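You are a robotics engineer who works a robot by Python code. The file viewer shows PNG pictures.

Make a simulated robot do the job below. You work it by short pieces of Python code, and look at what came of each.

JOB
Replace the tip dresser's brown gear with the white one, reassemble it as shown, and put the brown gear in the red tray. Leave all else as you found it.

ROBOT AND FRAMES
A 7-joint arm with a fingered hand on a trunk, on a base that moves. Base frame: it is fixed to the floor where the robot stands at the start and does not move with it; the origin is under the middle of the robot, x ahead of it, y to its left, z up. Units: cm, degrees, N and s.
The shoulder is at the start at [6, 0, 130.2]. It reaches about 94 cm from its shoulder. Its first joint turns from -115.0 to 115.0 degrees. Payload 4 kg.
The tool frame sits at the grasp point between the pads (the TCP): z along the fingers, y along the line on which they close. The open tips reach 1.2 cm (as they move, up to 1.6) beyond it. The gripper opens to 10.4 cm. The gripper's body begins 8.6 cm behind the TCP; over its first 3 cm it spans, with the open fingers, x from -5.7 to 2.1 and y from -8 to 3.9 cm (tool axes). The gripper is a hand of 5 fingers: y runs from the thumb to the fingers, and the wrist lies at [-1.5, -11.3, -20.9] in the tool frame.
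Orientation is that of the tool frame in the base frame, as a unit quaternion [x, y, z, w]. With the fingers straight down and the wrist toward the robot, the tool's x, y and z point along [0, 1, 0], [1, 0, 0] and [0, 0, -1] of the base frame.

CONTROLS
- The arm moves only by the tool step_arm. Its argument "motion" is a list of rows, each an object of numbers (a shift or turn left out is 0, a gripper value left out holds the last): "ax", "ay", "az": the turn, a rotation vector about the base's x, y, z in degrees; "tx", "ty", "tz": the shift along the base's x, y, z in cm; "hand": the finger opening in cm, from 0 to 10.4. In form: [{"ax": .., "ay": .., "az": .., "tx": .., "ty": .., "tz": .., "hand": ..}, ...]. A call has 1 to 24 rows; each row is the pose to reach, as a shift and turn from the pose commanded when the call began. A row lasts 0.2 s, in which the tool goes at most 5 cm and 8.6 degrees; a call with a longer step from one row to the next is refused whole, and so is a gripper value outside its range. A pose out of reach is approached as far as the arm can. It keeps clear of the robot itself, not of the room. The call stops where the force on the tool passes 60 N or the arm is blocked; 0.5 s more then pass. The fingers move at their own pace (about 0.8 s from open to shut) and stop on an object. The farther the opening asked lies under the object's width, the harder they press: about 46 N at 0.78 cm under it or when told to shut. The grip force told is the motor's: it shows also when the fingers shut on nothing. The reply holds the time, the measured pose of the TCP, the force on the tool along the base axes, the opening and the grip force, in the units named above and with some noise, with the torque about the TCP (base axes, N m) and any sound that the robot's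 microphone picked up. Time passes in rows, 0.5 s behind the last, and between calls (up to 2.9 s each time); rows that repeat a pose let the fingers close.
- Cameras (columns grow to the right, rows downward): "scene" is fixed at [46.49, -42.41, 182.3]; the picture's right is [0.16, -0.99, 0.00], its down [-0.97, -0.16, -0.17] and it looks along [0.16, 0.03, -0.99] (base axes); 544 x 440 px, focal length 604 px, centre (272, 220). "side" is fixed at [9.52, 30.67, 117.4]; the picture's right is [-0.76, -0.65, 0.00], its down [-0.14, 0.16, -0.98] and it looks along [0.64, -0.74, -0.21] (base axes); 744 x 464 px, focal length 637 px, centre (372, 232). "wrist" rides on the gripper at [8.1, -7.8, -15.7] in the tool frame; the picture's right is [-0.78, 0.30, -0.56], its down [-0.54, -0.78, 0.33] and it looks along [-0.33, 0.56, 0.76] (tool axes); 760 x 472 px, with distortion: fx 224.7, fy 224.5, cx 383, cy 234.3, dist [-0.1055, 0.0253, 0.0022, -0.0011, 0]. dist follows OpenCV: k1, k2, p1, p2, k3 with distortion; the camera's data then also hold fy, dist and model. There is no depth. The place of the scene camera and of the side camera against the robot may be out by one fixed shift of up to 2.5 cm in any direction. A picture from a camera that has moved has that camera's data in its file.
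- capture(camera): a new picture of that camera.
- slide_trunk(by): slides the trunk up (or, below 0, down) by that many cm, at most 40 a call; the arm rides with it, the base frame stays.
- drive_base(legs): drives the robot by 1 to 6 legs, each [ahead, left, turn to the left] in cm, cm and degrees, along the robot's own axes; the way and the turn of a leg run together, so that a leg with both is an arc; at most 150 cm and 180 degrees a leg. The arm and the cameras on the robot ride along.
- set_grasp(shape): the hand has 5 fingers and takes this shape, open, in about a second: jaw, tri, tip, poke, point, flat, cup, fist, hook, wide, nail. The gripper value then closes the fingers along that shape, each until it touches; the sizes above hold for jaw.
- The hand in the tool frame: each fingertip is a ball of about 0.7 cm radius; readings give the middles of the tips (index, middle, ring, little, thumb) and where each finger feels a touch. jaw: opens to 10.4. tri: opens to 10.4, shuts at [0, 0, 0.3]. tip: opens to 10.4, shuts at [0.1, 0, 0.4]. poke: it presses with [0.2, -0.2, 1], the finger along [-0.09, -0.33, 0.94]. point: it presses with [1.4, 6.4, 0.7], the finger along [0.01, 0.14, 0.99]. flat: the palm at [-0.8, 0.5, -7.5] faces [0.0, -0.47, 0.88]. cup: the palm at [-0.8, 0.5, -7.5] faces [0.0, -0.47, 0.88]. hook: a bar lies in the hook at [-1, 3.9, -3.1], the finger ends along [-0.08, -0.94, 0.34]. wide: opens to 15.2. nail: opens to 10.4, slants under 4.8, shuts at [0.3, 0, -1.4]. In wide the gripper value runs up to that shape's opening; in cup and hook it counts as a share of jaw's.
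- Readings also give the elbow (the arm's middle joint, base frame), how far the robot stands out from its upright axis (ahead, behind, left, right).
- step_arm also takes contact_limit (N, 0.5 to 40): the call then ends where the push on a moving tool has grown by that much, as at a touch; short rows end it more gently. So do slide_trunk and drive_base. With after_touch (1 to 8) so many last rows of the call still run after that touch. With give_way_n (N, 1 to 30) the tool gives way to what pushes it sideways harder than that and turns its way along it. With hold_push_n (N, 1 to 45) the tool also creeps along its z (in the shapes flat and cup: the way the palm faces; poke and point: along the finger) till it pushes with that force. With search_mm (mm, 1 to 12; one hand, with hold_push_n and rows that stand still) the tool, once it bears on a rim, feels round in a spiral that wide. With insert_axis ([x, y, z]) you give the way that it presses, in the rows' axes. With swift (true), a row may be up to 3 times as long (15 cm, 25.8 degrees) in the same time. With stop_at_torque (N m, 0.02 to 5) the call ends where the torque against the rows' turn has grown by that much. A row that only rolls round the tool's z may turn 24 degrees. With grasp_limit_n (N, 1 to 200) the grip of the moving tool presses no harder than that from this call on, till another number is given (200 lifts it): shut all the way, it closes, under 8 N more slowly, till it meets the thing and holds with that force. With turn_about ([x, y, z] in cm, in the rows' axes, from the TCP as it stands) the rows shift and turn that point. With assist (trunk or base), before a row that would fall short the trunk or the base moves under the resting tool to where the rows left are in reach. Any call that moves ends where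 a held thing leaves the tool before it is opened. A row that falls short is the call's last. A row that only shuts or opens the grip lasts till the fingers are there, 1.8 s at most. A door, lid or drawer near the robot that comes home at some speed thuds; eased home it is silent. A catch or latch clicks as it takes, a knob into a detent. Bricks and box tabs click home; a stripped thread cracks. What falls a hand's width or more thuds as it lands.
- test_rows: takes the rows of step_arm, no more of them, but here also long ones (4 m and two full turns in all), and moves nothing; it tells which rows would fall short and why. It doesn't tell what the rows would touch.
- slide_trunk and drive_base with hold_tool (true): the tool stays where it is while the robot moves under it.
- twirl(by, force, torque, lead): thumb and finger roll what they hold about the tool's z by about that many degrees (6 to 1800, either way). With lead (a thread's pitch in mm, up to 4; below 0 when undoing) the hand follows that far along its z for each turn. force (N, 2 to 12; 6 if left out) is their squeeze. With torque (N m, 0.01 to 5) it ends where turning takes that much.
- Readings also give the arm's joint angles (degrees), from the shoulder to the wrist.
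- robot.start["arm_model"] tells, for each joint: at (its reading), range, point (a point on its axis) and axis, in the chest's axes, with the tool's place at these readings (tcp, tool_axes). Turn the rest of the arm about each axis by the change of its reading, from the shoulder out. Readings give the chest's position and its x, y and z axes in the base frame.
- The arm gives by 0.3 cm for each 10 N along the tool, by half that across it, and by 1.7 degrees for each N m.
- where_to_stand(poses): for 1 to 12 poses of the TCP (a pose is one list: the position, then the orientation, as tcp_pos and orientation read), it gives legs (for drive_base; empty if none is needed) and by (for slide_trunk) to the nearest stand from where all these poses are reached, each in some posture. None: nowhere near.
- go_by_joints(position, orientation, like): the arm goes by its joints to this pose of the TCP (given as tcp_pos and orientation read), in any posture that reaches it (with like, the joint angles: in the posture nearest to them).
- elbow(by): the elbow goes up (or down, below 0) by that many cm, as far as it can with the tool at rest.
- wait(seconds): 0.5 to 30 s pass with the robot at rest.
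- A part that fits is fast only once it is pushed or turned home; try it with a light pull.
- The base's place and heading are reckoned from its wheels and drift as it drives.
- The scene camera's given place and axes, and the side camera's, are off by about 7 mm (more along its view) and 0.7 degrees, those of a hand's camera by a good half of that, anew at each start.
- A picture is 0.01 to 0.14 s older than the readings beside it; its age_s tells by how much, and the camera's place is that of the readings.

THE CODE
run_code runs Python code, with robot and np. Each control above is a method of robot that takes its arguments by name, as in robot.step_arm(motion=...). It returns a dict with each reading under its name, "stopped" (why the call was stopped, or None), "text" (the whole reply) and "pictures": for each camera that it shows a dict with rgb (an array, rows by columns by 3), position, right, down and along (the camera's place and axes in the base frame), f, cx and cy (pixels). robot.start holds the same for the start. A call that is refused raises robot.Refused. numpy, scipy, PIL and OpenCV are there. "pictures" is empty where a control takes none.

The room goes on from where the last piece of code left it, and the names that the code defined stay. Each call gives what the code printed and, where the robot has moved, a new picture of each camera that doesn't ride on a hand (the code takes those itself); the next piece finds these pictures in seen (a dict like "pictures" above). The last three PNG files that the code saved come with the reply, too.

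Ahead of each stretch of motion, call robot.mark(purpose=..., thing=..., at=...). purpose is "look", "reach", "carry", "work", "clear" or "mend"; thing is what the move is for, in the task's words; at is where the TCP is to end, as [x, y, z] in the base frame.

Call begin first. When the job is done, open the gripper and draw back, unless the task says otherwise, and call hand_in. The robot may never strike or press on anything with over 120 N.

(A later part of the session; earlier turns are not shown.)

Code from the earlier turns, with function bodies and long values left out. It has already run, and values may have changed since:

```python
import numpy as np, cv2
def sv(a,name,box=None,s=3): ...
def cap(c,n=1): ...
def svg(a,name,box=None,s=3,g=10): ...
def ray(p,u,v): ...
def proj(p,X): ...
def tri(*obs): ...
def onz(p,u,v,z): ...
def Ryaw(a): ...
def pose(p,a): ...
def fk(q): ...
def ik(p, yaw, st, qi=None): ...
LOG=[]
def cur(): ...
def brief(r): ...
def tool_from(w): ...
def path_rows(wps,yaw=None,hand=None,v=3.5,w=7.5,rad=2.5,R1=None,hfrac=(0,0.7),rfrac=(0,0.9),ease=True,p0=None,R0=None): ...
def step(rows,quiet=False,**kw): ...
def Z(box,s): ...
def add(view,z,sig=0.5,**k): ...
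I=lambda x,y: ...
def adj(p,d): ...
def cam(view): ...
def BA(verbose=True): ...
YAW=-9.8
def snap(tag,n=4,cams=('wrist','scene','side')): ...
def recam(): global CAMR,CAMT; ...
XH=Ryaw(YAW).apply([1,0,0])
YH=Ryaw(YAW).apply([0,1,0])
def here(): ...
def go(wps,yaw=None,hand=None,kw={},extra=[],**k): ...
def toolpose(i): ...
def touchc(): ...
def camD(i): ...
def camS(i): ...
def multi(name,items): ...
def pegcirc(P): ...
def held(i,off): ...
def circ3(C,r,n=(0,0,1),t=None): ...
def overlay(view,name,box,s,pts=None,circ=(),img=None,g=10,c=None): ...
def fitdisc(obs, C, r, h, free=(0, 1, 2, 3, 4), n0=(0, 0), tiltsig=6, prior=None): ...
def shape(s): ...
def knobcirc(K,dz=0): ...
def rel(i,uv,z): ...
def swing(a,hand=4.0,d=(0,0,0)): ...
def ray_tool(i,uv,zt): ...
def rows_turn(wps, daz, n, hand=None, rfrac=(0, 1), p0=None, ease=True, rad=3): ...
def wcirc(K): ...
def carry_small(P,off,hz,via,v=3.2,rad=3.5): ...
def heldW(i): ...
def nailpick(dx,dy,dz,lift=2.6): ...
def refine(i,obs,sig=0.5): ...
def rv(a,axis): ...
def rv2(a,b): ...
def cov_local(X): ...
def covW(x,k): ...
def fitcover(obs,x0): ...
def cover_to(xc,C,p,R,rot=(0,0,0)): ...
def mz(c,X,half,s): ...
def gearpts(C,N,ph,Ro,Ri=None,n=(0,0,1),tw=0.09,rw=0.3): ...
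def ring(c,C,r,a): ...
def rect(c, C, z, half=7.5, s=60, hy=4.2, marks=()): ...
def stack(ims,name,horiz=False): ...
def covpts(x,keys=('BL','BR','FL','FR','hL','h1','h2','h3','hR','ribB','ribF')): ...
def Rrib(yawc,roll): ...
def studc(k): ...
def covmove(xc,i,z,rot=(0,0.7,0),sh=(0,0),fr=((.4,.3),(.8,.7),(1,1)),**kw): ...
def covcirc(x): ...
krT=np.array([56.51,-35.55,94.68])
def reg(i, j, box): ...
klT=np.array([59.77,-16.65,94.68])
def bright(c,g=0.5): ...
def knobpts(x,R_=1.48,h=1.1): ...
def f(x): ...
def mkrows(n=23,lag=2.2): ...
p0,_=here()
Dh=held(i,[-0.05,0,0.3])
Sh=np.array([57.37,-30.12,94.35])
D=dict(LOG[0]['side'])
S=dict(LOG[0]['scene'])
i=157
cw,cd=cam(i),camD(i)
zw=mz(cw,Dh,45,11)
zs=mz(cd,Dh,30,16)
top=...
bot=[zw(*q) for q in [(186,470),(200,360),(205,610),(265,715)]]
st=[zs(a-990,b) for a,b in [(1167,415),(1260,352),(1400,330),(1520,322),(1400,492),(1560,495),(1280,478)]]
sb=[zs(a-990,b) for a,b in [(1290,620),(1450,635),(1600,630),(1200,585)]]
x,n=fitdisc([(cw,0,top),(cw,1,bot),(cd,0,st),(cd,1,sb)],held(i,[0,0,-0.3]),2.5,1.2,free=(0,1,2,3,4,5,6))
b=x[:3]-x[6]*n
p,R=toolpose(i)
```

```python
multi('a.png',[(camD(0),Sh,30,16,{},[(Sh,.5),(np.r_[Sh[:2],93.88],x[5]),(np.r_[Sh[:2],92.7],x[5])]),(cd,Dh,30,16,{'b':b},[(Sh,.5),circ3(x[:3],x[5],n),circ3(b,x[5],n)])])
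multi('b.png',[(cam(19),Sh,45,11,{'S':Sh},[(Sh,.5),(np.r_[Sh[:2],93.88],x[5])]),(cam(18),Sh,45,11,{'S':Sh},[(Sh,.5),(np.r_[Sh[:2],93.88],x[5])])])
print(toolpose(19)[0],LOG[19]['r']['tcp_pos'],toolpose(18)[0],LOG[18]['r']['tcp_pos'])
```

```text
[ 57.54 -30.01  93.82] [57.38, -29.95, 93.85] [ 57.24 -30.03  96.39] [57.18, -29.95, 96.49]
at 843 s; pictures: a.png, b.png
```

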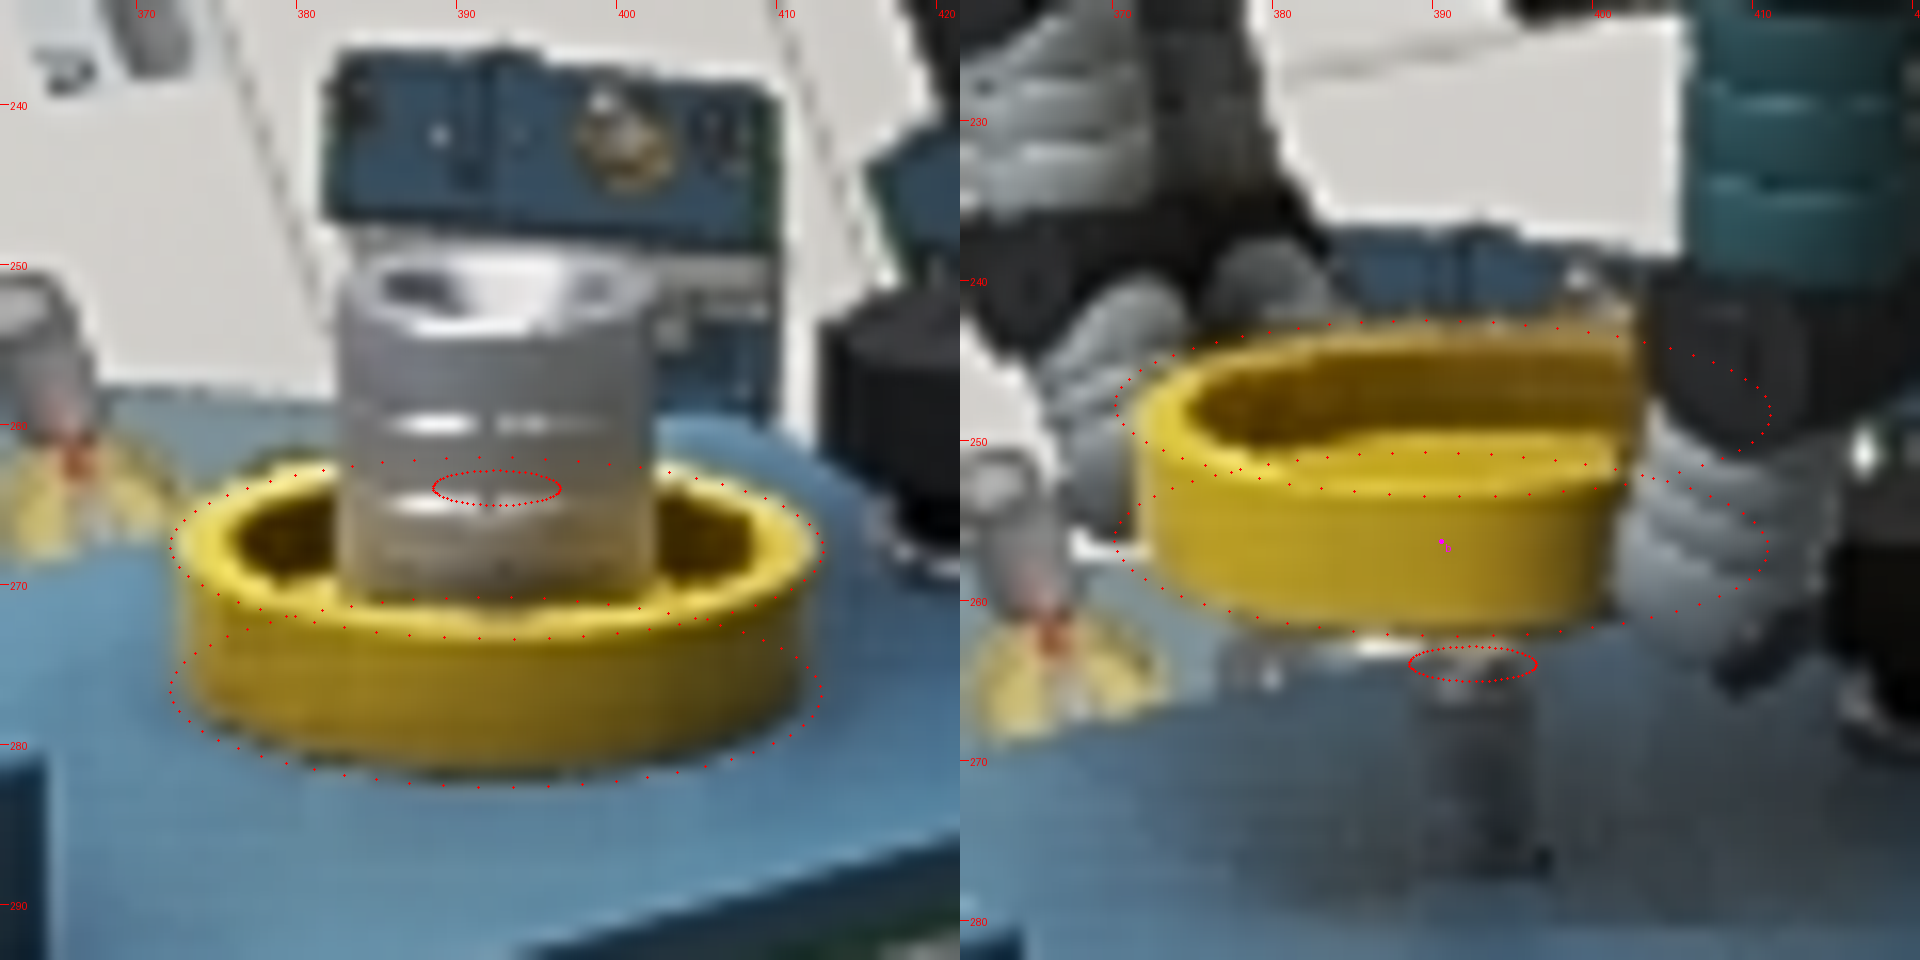

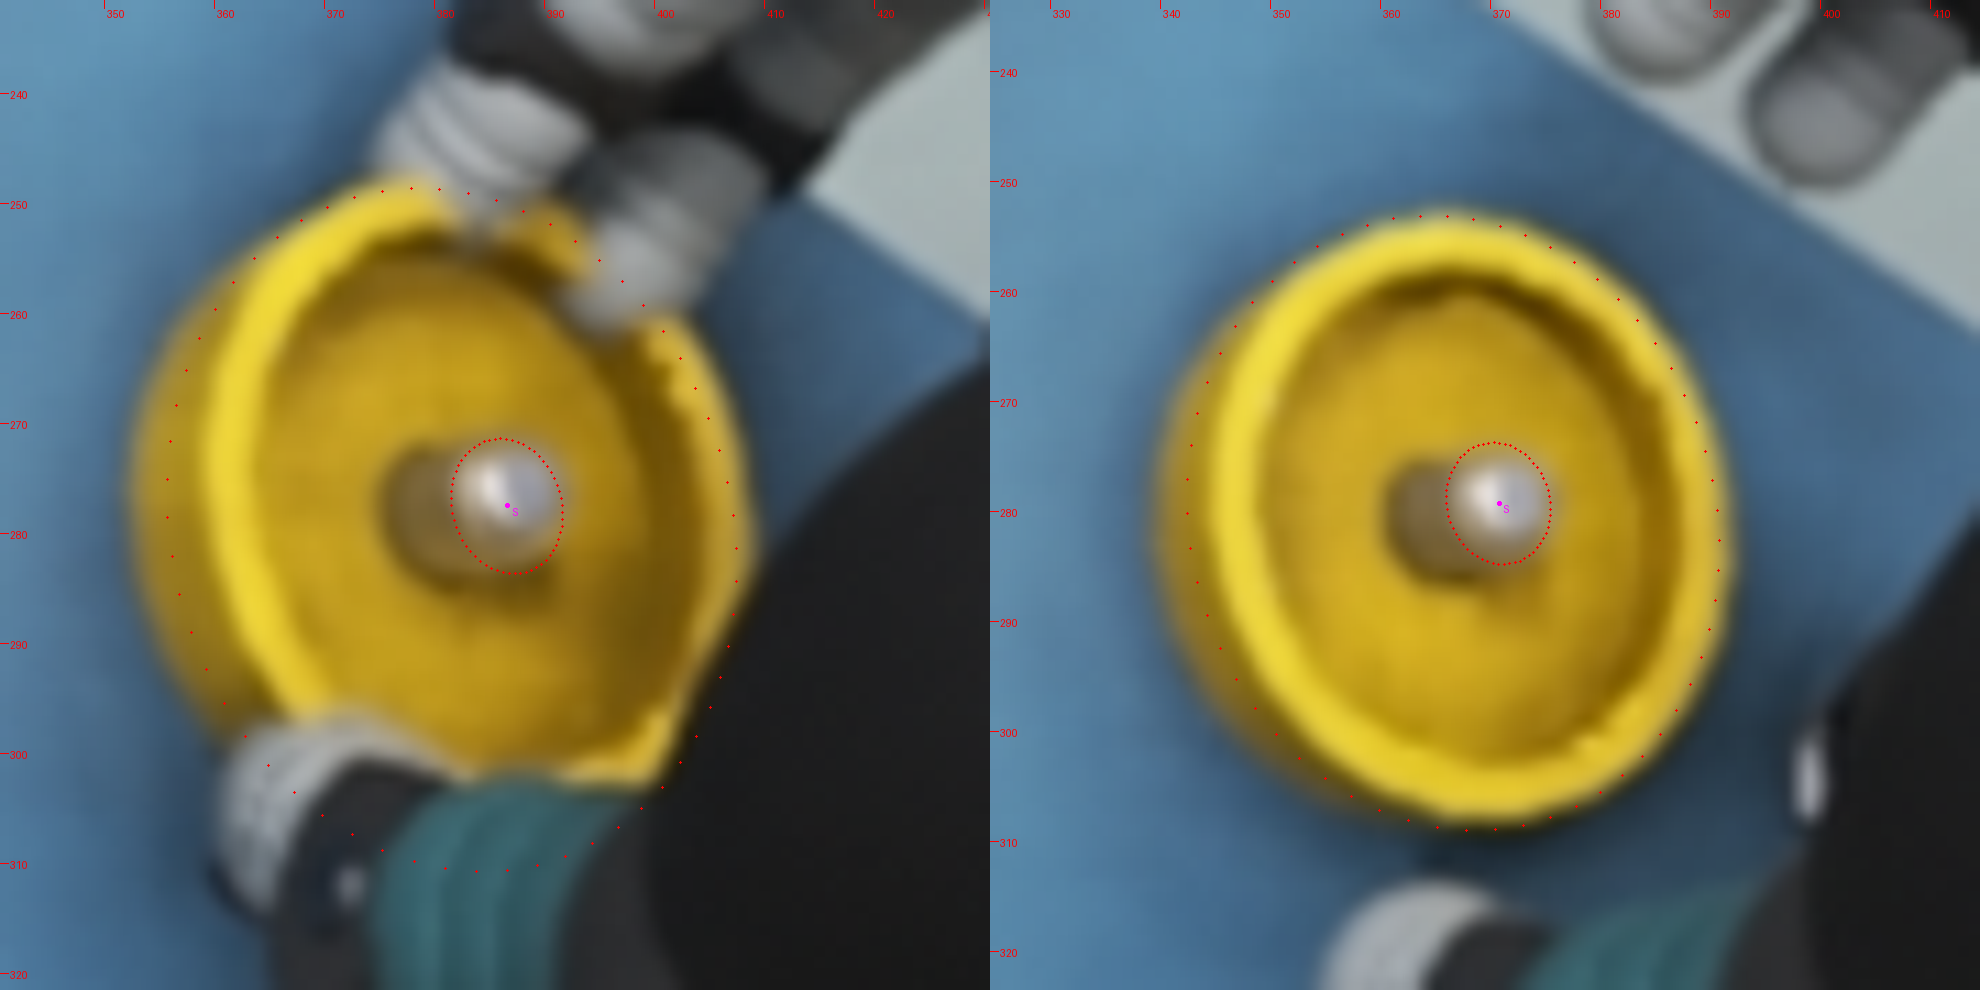

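```python
r=step([dict(tx=-0.16,ty=-0.08,tz=-0.3),dict(tx=-0.16,ty=-0.08,tz=-0.65)])
r=step([dict(tz=-0.12*k) for k in range(1,9)]+[dict(tz=-0.96)]*3,hold_push_n=2.5)
snap('dish sunk',n=6);i=len(LOG)-1
multi('a.png',[(cam(i),Sh,45,11,{'S':Sh},[(Sh,.5)]),(camD(i),Sh,30,16,{},[(np.r_[Sh[:2],93.88],2.5),(np.r_[Sh[:2],92.7],2.5)])])
```

```text
t 843.6 p [57.37, -30.22, 95.27] rot [ 0.2 -0.1 -9.8] F [-0.6, -0.7, 0.2] T [0.01, 0.02, 0.0] open 4.34 grip 8.0 stop None
   | touch: [[0.69, 2.51, 0.43], [-0.89, 2.43, 0.33], -, -, [-0.05, -2.3, 0.35]]
   | joints allow a turn about the tool's z of: [240.0, -320.0]
   tips [0.91, 2.85, 0.39] [0.11, -2.9, 0.33] q [0.5, 64.8, -38.2, 124.3, -40.0, -55.2, 41.5]
t 846.5 p [57.46, -30.25, 93.97] rot [ 0.2 -0.1 -9.8] F [-0.2, 0.6, 0.3] T [-0.03, 0.06, 0.01] open 3.93 grip 3.0 stop None
   | mean force: [-0.09, 0.91, 4.35]
   | touch: [[0.83, 2.46, 0.46], [-0.87, 2.56, 0.5], -, -, [0.01, -2.3, 0.27]]
   | joints allow a turn about the tool's z of: [240.0, -320.0]
   tips [0.89, 2.63, 0.41] [0.13, -2.59, 0.32] q [1.1, 67.3, -37.0, 123.2, -38.0, -56.1, 40.4]
snap 158 dish sunk [ 57.34 -30.25  93.86] [ 0.09  0.04 -9.89]
at 847 s; pictures: scene, side, a.png
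```

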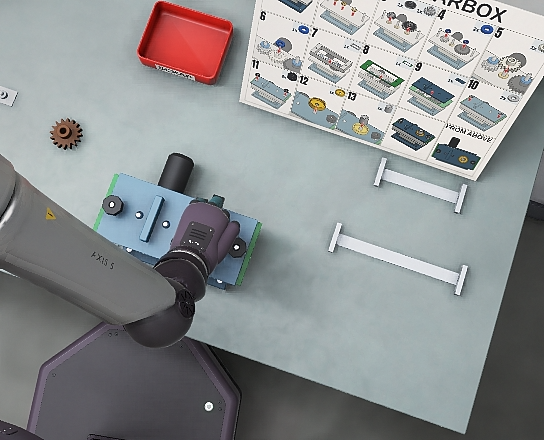

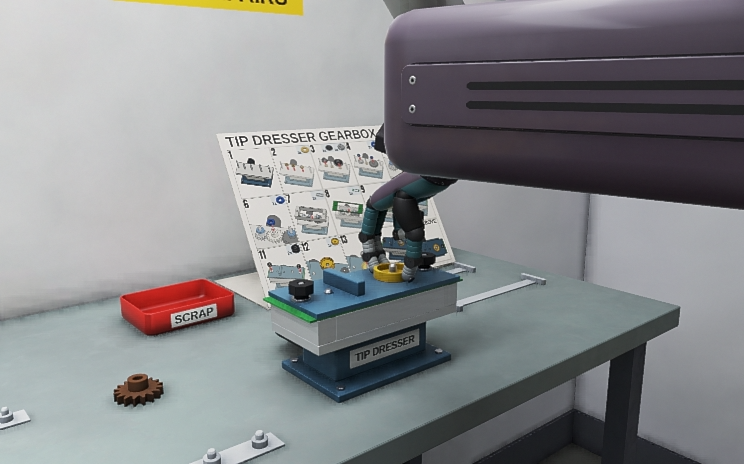

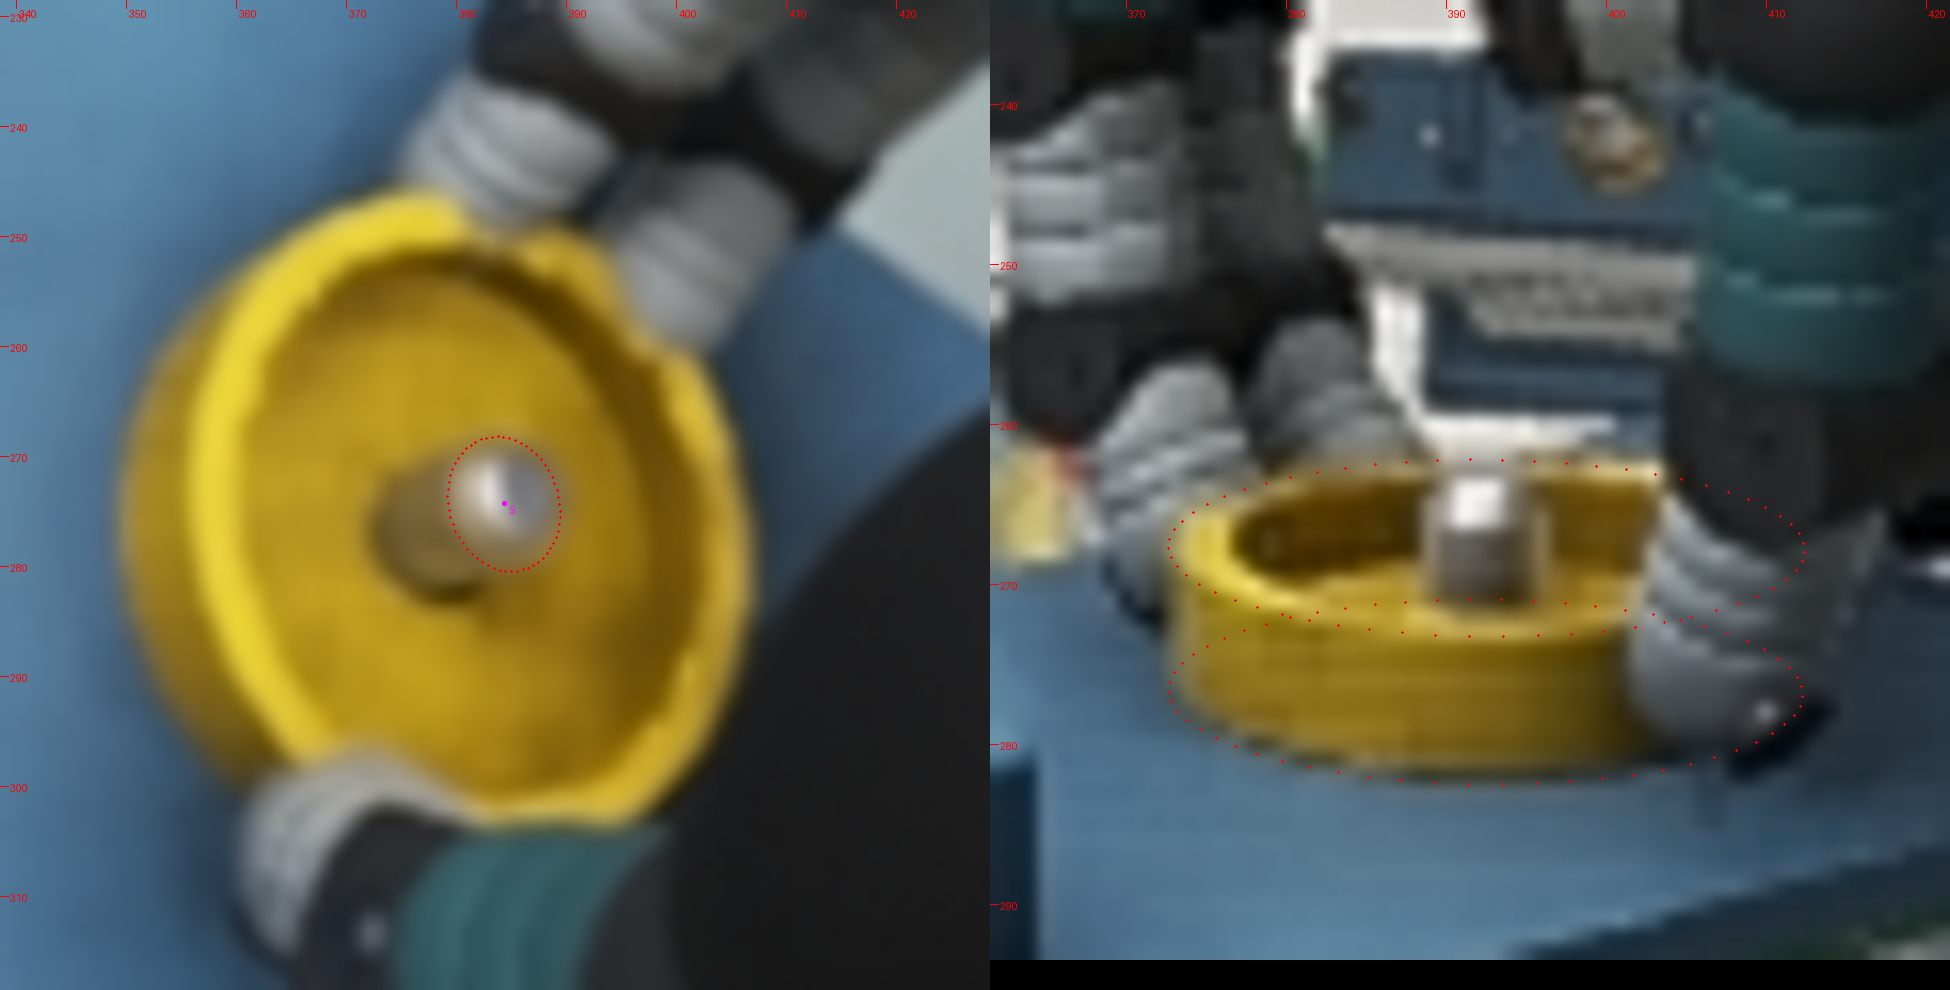

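```python
for k in range(7,18):
    e=LOG[k]['r'];print(k,LOG[k]['tag'],e['tcp_pos'],e['opening'],e['gripper_force'],e['ft_force'],e.get('touch'))
robot.mark(purpose='clear',thing='yellow dish',at=[57.4,-30.2,97.5])
r=step([dict(hand=4.9),dict(hand=5.6),dict(hand=5.7,tz=0.3),dict(hand=5.7,tz=1.6)])
robot.mark(purpose='reach',thing='cutter',at=[57.96,19.55,85.2])
p0,_=here()
r=go([(p0[0],p0[1],99.5),(57.6,0,98.5),(57.92,19.5,93),(57.92,19.5,88.0)],yaw=YAW,hand=3.6,v=4.2,rad=3.0,hfrac=(0.15,0.7))
snap('above cutter',n=6);i=len(LOG)-1
Cu=np.array([57.95,19.55,85.59])
multi('a.png',[(cam(i),Cu,35,14,{'C':Cu},[(Cu,1.2),(Cu-[0,0,2.75],1.2)]),(camD(i),Sh,30,16,{},[(np.r_[Sh[:2],93.88],2.5),(np.r_[Sh[:2],92.7],2.5)])])
```

```text
7 trigrip [57.23, -29.79, 95.29] 1.83 13.9 [0.7, 1.7, -0.3] [[0.51, 0.89, 0.28], [-0.88, 1.37, 0.32], None, None, [-0.03, -0.87, 0.17]]
8 trigrip2 [57.36, -30.24, 95.41] 1.8 17.7 [1.1, 1.3, -0.2] [[0.57, 1.31, 0.47], [-0.5, 1.26, 0.36], None, None, [-0.06, -0.99, 0.22]]
9 tripull [57.15, -30.07, 95.42] 1.68 25.0 [0.7, -0.1, -5.7] [[0.62, 1.25, 0.36], [-0.6, 1.37, 0.43], None, None, [0.03, -1.03, 0.3]]
10 tripull2 [57.26, -29.71, 95.94] 1.45 34.9 [2.2, 7.4, -5.9] [[0.51, 0.96, 0.61], [-0.91, 1.59, 0.39], None, None, [0.07, -0.48, 0.1]]
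11 trigrip3 [57.33, -30.45, 95.64] 1.72 12.3 [0.1, 0.0, -0.2] [[0.73, 1.14, 0.33], [-0.65, 1.12, 0.33], None, None, [-0.02, -1.06, 0.21]]
12 twist [57.26, -30.47, 95.89] 1.52 22.1 [2.2, 2.3, -4.6] [[0.83, 1.13, 0.46], [-0.67, 1.21, 0.52], None, None, [-0.1, -1.05, 0.35]]
13 pull5 [57.27, -30.43, 96.77] 1.54 16.1 [1.6, 0.7, -0.1] [[0.7, 1.23, 0.46], [-0.58, 1.14, 0.46], None, None, [-0.13, -0.98, 0.24]]
14 overpegs [57.99, 5.97, 94.17] 1.48 17.2 [-0.3, 0.2, -0.8] [[0.74, 1.1, 0.55], [-0.61, 1.1, 0.64], None, None, [0.01, -0.99, 0.31]]
15 hover6 [57.6, 19.56, 87.07] 1.54 19.4 [0.3, 0.2, -1.5] [[0.73, 1.26, 0.52], [-0.57, 1.11, 0.54], None, None, [0.08, -0.95, 0.27]]
16 seat6 [57.92, 19.6, 85.64] 1.53 19.1 [0.2, -0.1, 1.6] [[0.63, 1.22, 0.4], [-0.61, 1.08, 0.62], None, None, [-0.02, -1.07, 0.39]]
17 cutparked [57.95, 19.61, 88.04] 3.64 0.0 [0.4, 0.7, 0.1] None
t 848.7 p [57.28, -30.25, 95.2] rot [ 0.2 -0.1 -9.8] F [0.0, -0.4, -0.1] T [-0.03, 0.01, 0.01] open 5.78 grip 0.1 stop None
   | joints allow a turn about the tool's z of: [240.0, -320.0]
   tips [0.75, 3.59, 0.38] [0.04, -3.7, 0.3] q [0.8, 64.6, -37.8, 124.4, -39.9, -55.1, 41.1]
t 853.0 p [57.88, 19.4, 88.2] rot [ 0.   0.  -9.7] F [-0.6, -0.1, 0.3] T [0.02, -0.02, 0.01] open 3.68 grip 0.2 stop None
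   | joints allow a turn about the tool's z of: [150.0, -360.0]
   tips [0.85, 2.47, 0.47] [-0.01, -2.59, 0.3] q [-85.8, 79.4, -38.6, 100.6, 37.5, 1.4, 50.4]
snap 159 above cutter [57.88 19.29 88.2 ] [-0.01  0.02 -9.88]
at 853 s; pictures: scene, side, a.png
```

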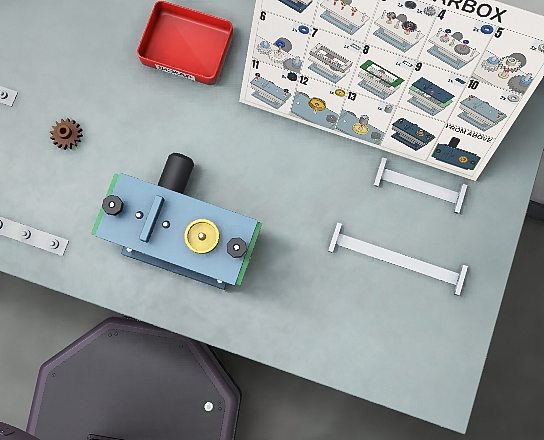

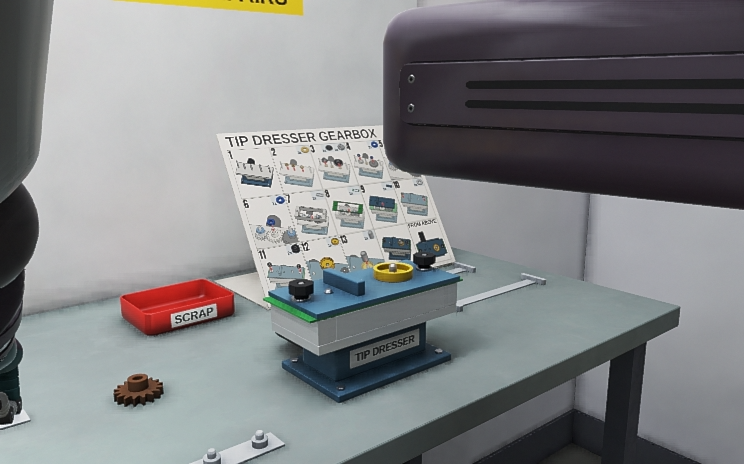

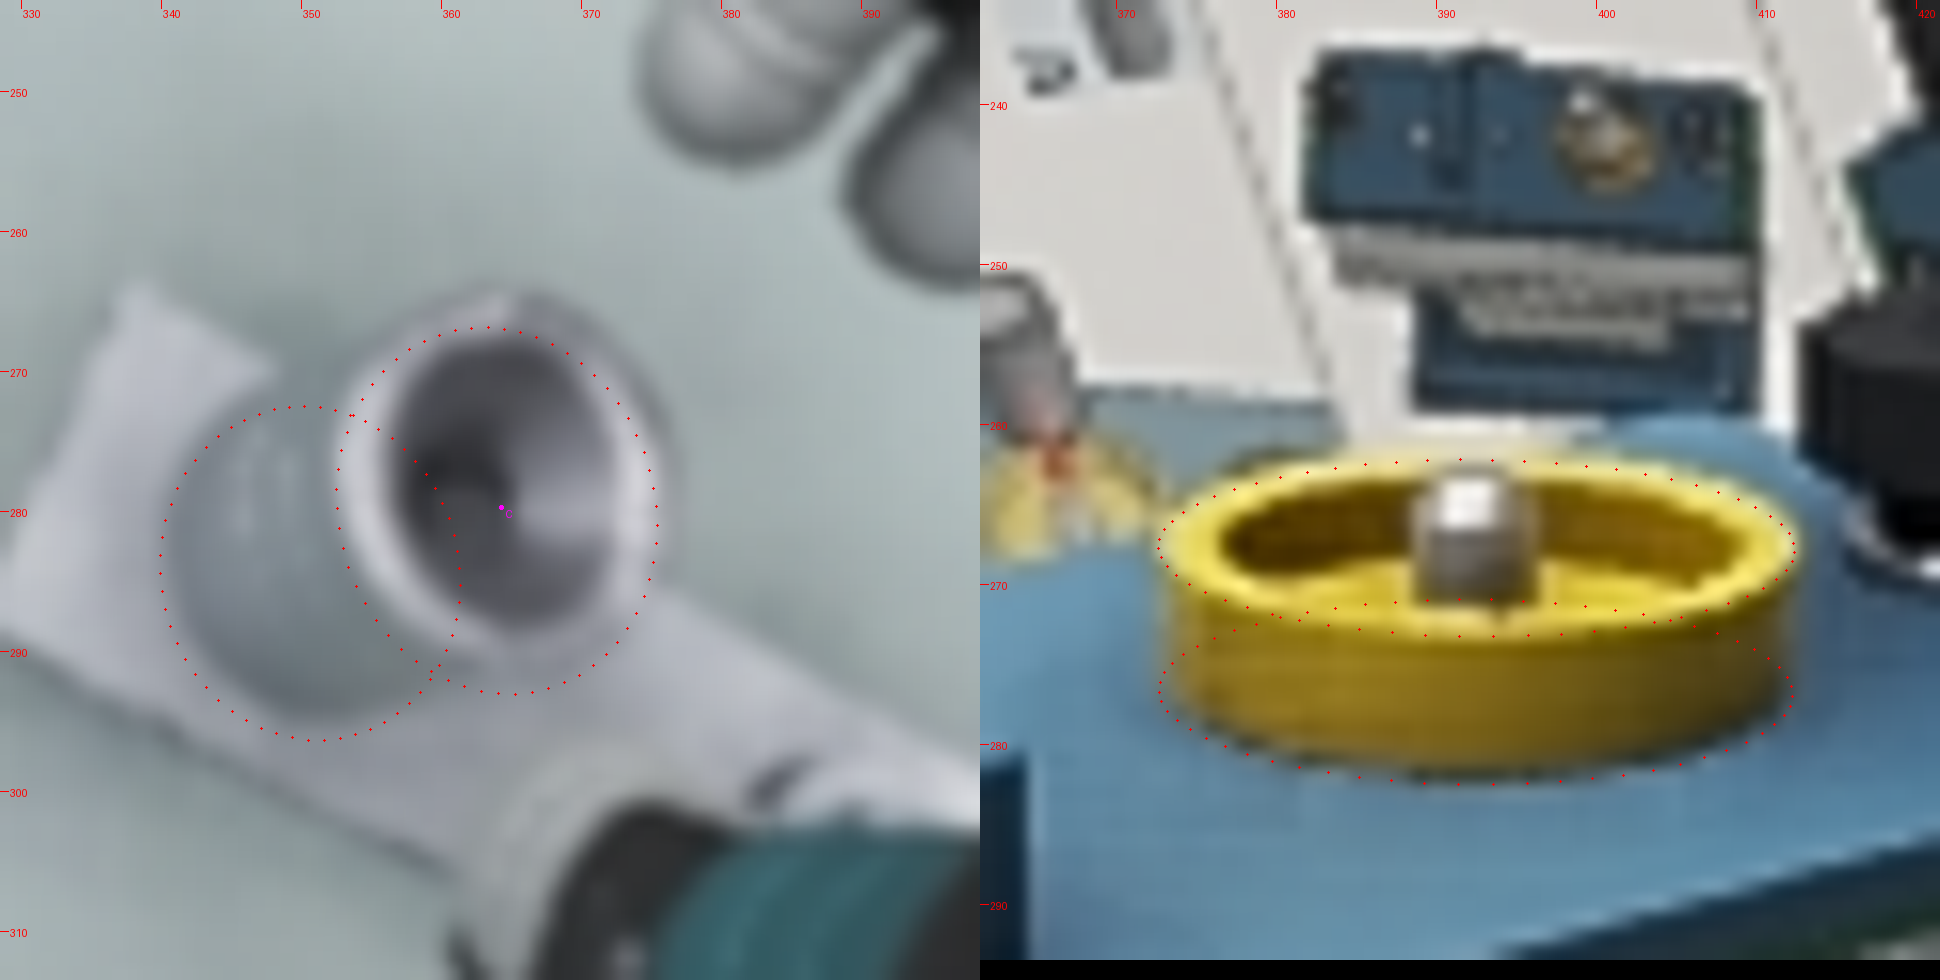

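```python
i=159;c=cam(i);z=mz(c,Cu,35,14)
top=[z(*q) for q in [(510,285),(600,322),(660,400),(682,500),(660,590),(600,650),(520,668),(420,625),(355,540),(335,450),(362,358),(430,300)]]
bot=[z(*q) for q in [(168,540),(185,455),(190,630),(250,700),(330,722),(250,392)]]
x,n=fitdisc([(c,0,top),(c,1,bot)],Cu,1.2,2.75,free=(0,1,5))
p,R=toolpose(i);print('tool',R.inv().apply(x[:3]-p))
hp,_=here();tgt=x[:3]+(hp-p)*0.5-0.06*XH-0.15*YH;tgt[2]=85.2;print(tgt)
r=go([tgt],yaw=YAW,hand=3.3,v=1.2,extra=[{}])
r=step([dict(hand=2.4),dict(hand=1.2),dict(hand=1.2),dict(hand=1.2)],grasp_limit_n=20)
snap('cutter gripped',n=6);i=len(LOG)-1
multi('a.png',[(cam(k),held(k,[0,0,0]),35,14,{},[]) for k in (16,i)])
```

```text
fit [58.2  19.49 85.59  0.    0.    1.28  2.75] rms px 0.24434367304979493
tool [0.25 0.28 2.6 ]
[58.04 19.49 85.2 ]
t 854.6 p [58.02, 19.58, 85.26] rot [ 0.   0.  -9.7] F [-0.5, 0.2, -0.5] T [0.02, 0.01, 0.01] open 3.35 grip 0.1 stop None
   | joints allow a turn about the tool's z of: [150.0, -360.0]
   tips [0.93, 2.47, 0.39] [0.03, -2.43, 0.28] q [-85.4, 84.3, -38.0, 96.7, 38.9, 1.2, 51.8]
t 856.5 p [58.01, 19.58, 85.25] rot [ 0.   0.  -9.7] F [0.2, 0.4, 0.4] T [-0.01, 0.02, -0.02] open 1.73 grip 20.2 stop None
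   | mean force: [-0.11, 0.19, -0.03]
   | touch: [[0.67, 1.17, 0.29], [-0.69, 1.19, 0.48], -, -, [0.06, -1.1, 0.22]]
   | joints allow a turn about the tool's z of: [150.0, -360.0]
   tips [0.98, 1.58, 0.34] [0.0, -1.51, 0.14] q [-85.4, 84.3, -38.0, 96.7, 38.9, 1.2, 51.8]
snap 160 cutter gripped [57.88 19.48 85.12] [-0.02  0.01 -9.81]
at 857 s; pictures: scene, side, a.png
```

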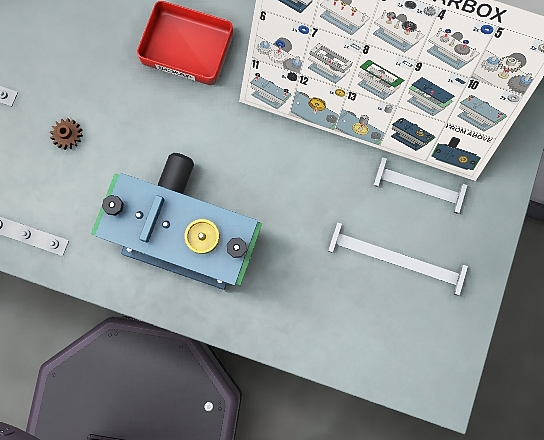

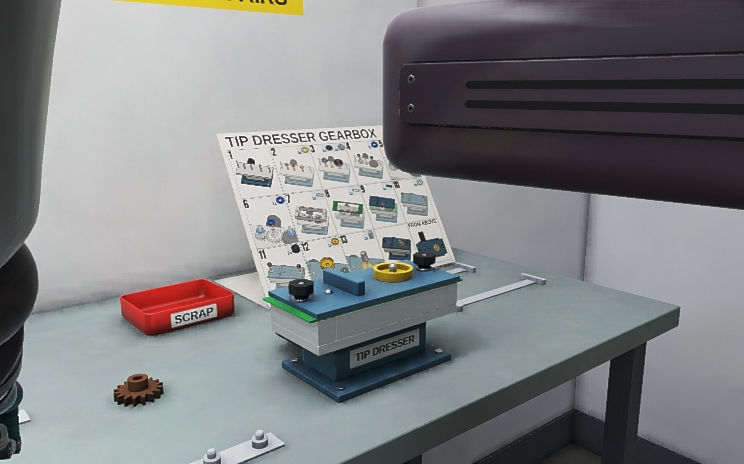

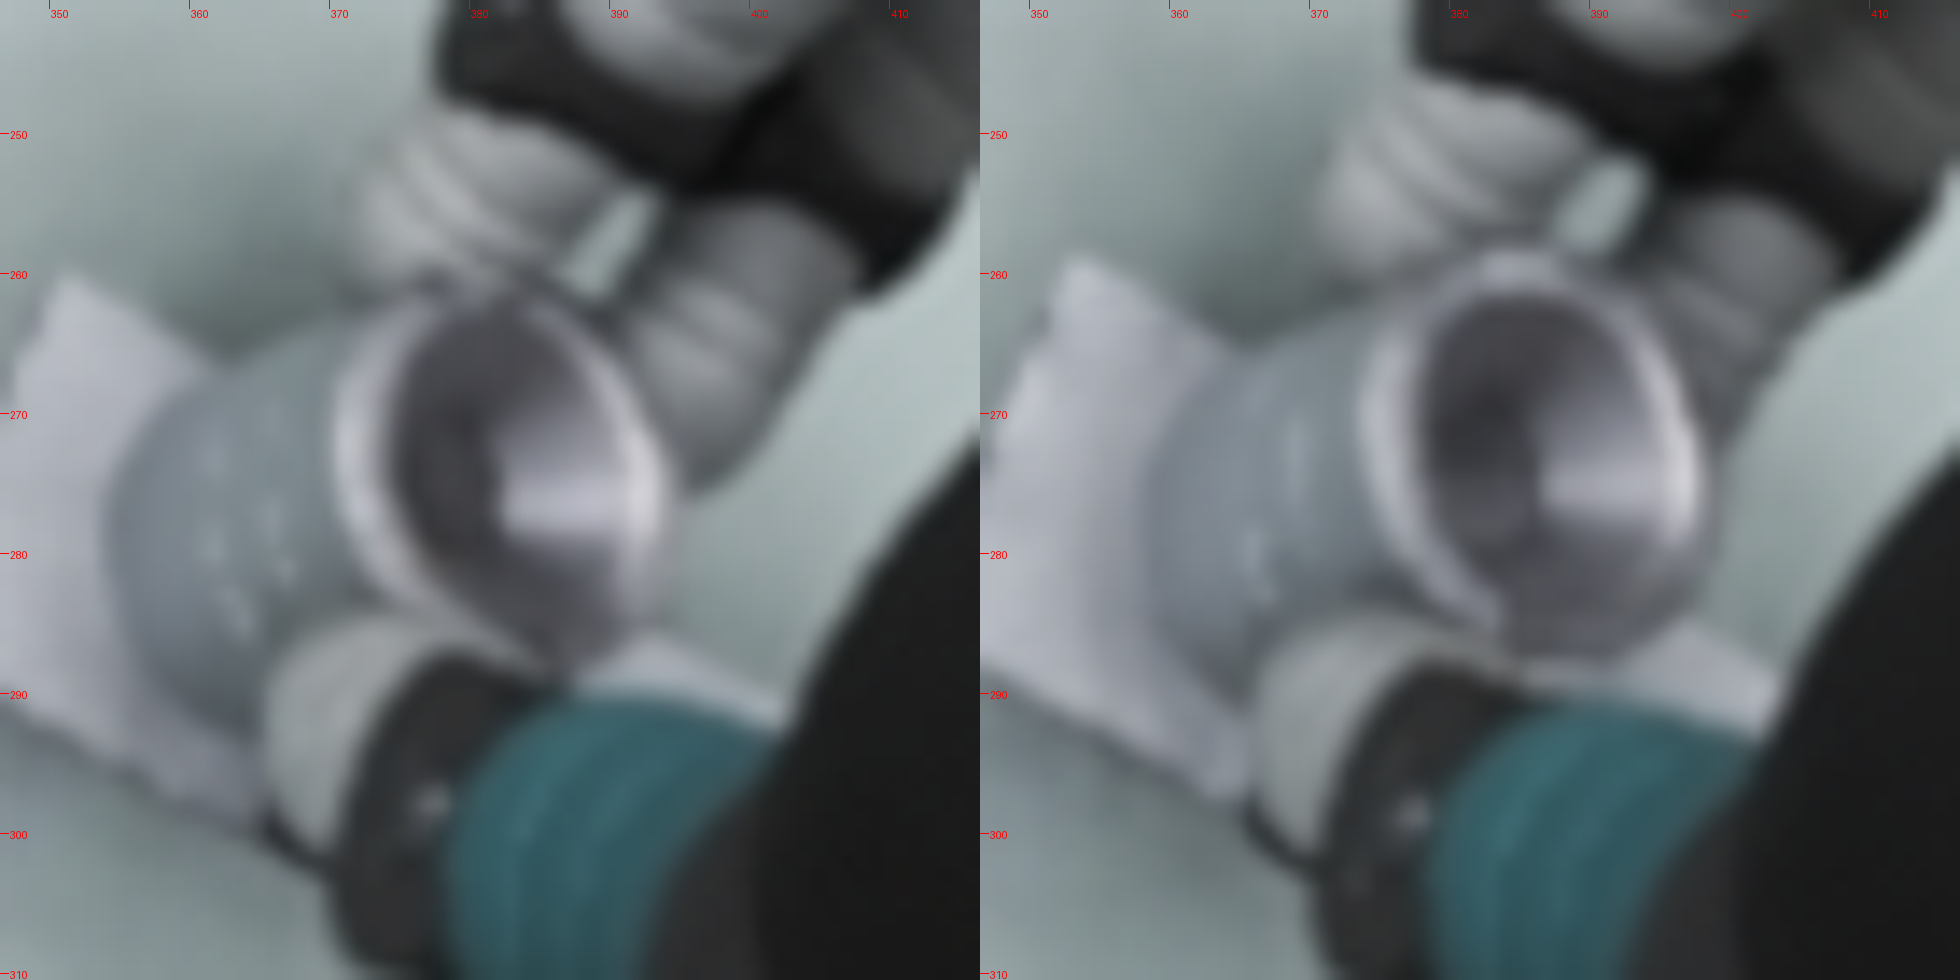

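```python
robot.mark(purpose='carry',thing='cutter onto its shaft',at=[57.3,-30.2,96.3])
p0,_=here()
r=go([(p0[0],p0[1],92),(57.6,4,100.5),(57.3,-30.17,100.5),(57.3,-30.17,97.6)],yaw=YAW,v=4.4,rad=3.0,extra=[{}])
snap('cutter over shaft',n=10);i=len(LOG)-1
Dh=held(i,[0.05,0.1,1.5])
multi('a.png',[(cam(i),Dh,35,14,{'S':Sh},[(Sh,.5)]),(camD(i),Dh,27,18,{},[(Sh,.5)])])
```

```text
t 860.7 p [57.34, -30.02, 97.6] rot [ 0.   0.2 -9.7] F [-0.1, 0.4, -0.8] T [0.0, 0.02, 0.03] open 1.74 grip 19.9 stop None
   | touch: [[0.73, 1.2, 0.35], [-0.66, 1.13, 0.59], -, -, [0.02, -0.95, 0.17]]
   | joints allow a turn about the tool's z of: [240.0, -320.0]
   tips [0.89, 1.52, 0.35] [0.0, -1.51, 0.14] q [2.9, 58.1, -36.1, 126.2, -42.9, -50.9, 39.3]
snap 161 cutter over shaft [ 57.38 -30.03  97.67] [ 0.15  0.07 -9.76]
at 861 s; pictures: scene, side, a.png
```

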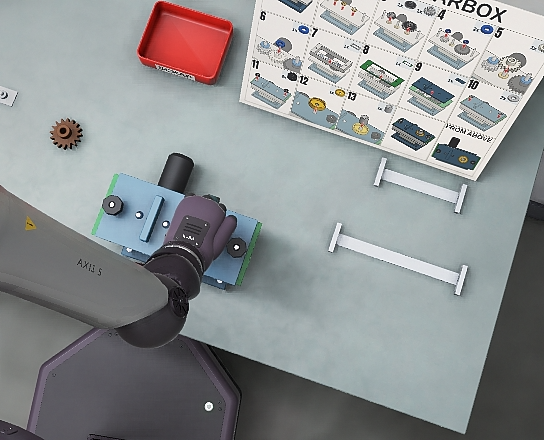

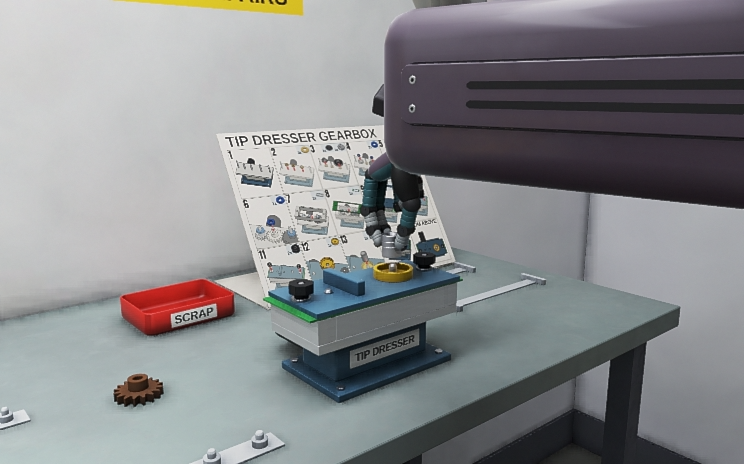

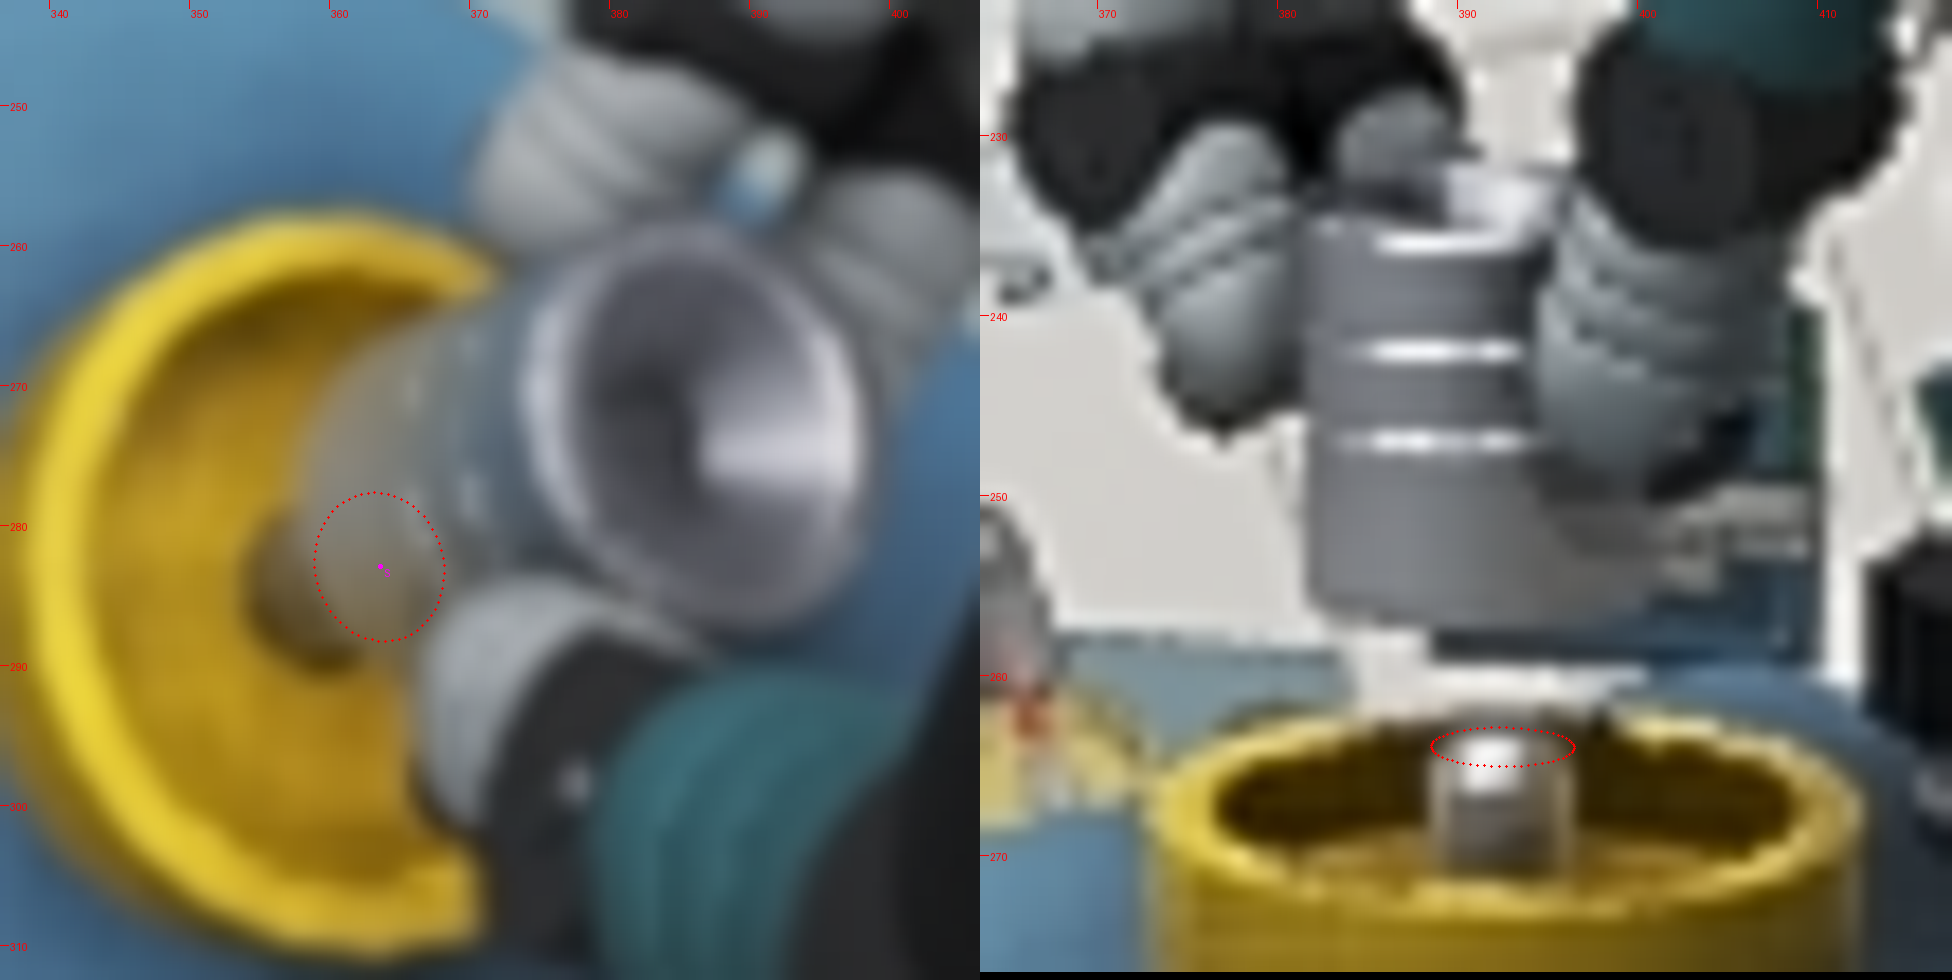

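```python
i=161;cw,cd=cam(i),camD(i);zw=mz(cw,Dh,35,14);zs=mz(cd,Dh,27,18)
dtop=[zw(*q) for q in [(28,550),(45,430),(100,330),(200,245),(320,210),(440,235),(50,700),(130,840),(250,930),(400,955)]]
xd,_=fitdisc([(cw,0,dtop)],np.r_[Sh[:2],93.88],2.5,1.2,free=(0,1,5))
top=[zw(*q) for q in [(520,390),(540,300),(590,240),(680,215),(770,250),(840,330),(872,440),(860,545),(810,610),(740,632),(640,590),(560,510)]]
bot=[zw(*q) for q in [(296,490),(315,400),(360,345),(305,570)]]
sb=[zs(a-980,b) for a,b in [(1305,590),(1380,622),(1480,635),(1580,625)]]
st=[zs(a-980,b) for a,b in [(1303,205),(1400,250),(1480,255),(1480,163)]]
x,n=fitdisc([(cw,0,top),(cw,1,bot),(cd,0,st),(cd,1,sb)],held(i,[0,0.1,-0.4]),1.25,2.75,free=(0,1,2,3,4,5,6))
b=x[:3]-x[6]*n;print('bottom',b,'dish',xd[:3],'need',xd[:3]-b);p,R=toolpose(i);print('tool',R.inv().apply(b-p))
print('shaft foot',onz(cw,*zw(322,590),93.2))
```

```text
fit [ 57.46 -30.3   93.88   0.     0.     2.56   1.2 ] rms px 0.0820094246753371
fit [ 57.66 -30.1   98.16   2.27  -0.33   1.25   2.71] rms px 0.30549517938406423
bottom [ 57.55 -30.09  95.45] dish [ 57.46 -30.3   93.88] need [-0.09 -0.21 -1.57]
tool [-0.03  0.18  2.21]
shaft foot [ 57.43 -30.28  93.2 ]
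at 861 s; pictures: none, as the robot has not moved
```

```python
r=step([dict(tx=-0.07,ty=-0.17,tz=-0.4),dict(tx=-0.07,ty=-0.17,tz=-0.85)])
r=step([{'tx':0}]*10,hold_push_n=3)
snap('cutter entered',n=6);i=len(LOG)-1
Dh=held(i,[0.05,0.1,1.0])
multi('a.png',[(cam(i),Dh,35,14,{},[]),(camD(i),Dh,27,18,{},[(Sh,.5),(np.r_[Sh[:2],95.97],1.22)])])
```

```text
t 861.9 p [57.3, -30.19, 96.72] rot [-0.1  0.1 -9.8] F [0.3, -1.1, -1.0] T [0.0, -0.03, 0.0] open 1.74 grip 20.1 stop None
   | touch: [[0.65, 1.18, 0.33], [-0.67, 1.14, 0.45], -, -, [-0.01, -1.01, 0.17]]
   | joints allow a turn about the tool's z of: [240.0, -320.0]
   tips [0.89, 1.52, 0.35] [0.0, -1.51, 0.14] q [3.3, 59.8, -35.5, 125.6, -41.7, -51.6, 38.6]
t 864.1 p [57.24, -30.28, 96.08] rot [-0.1  0.1 -9.8] F [-0.4, -0.2, 1.7] T [0.0, 0.0, 0.01] open 1.74 grip 19.4 stop None
   | mean force: [0.03, -0.22, 0.23]
   | touch: [[0.65, 1.21, 0.29], [-0.73, 1.06, 0.44], -, -, [-0.02, -0.97, 0.18]]
   | joints allow a turn about the tool's z of: [240.0, -320.0]
   tips [0.89, 1.52, 0.35] [0.0, -1.51, 0.14] q [3.5, 60.8, -35.1, 125.2, -40.8, -52.0, 38.1]
snap 162 cutter entered [ 57.44 -30.1   96.03] [-0.02  0.07 -9.79]
at 864 s; pictures: scene, side, a.png
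```

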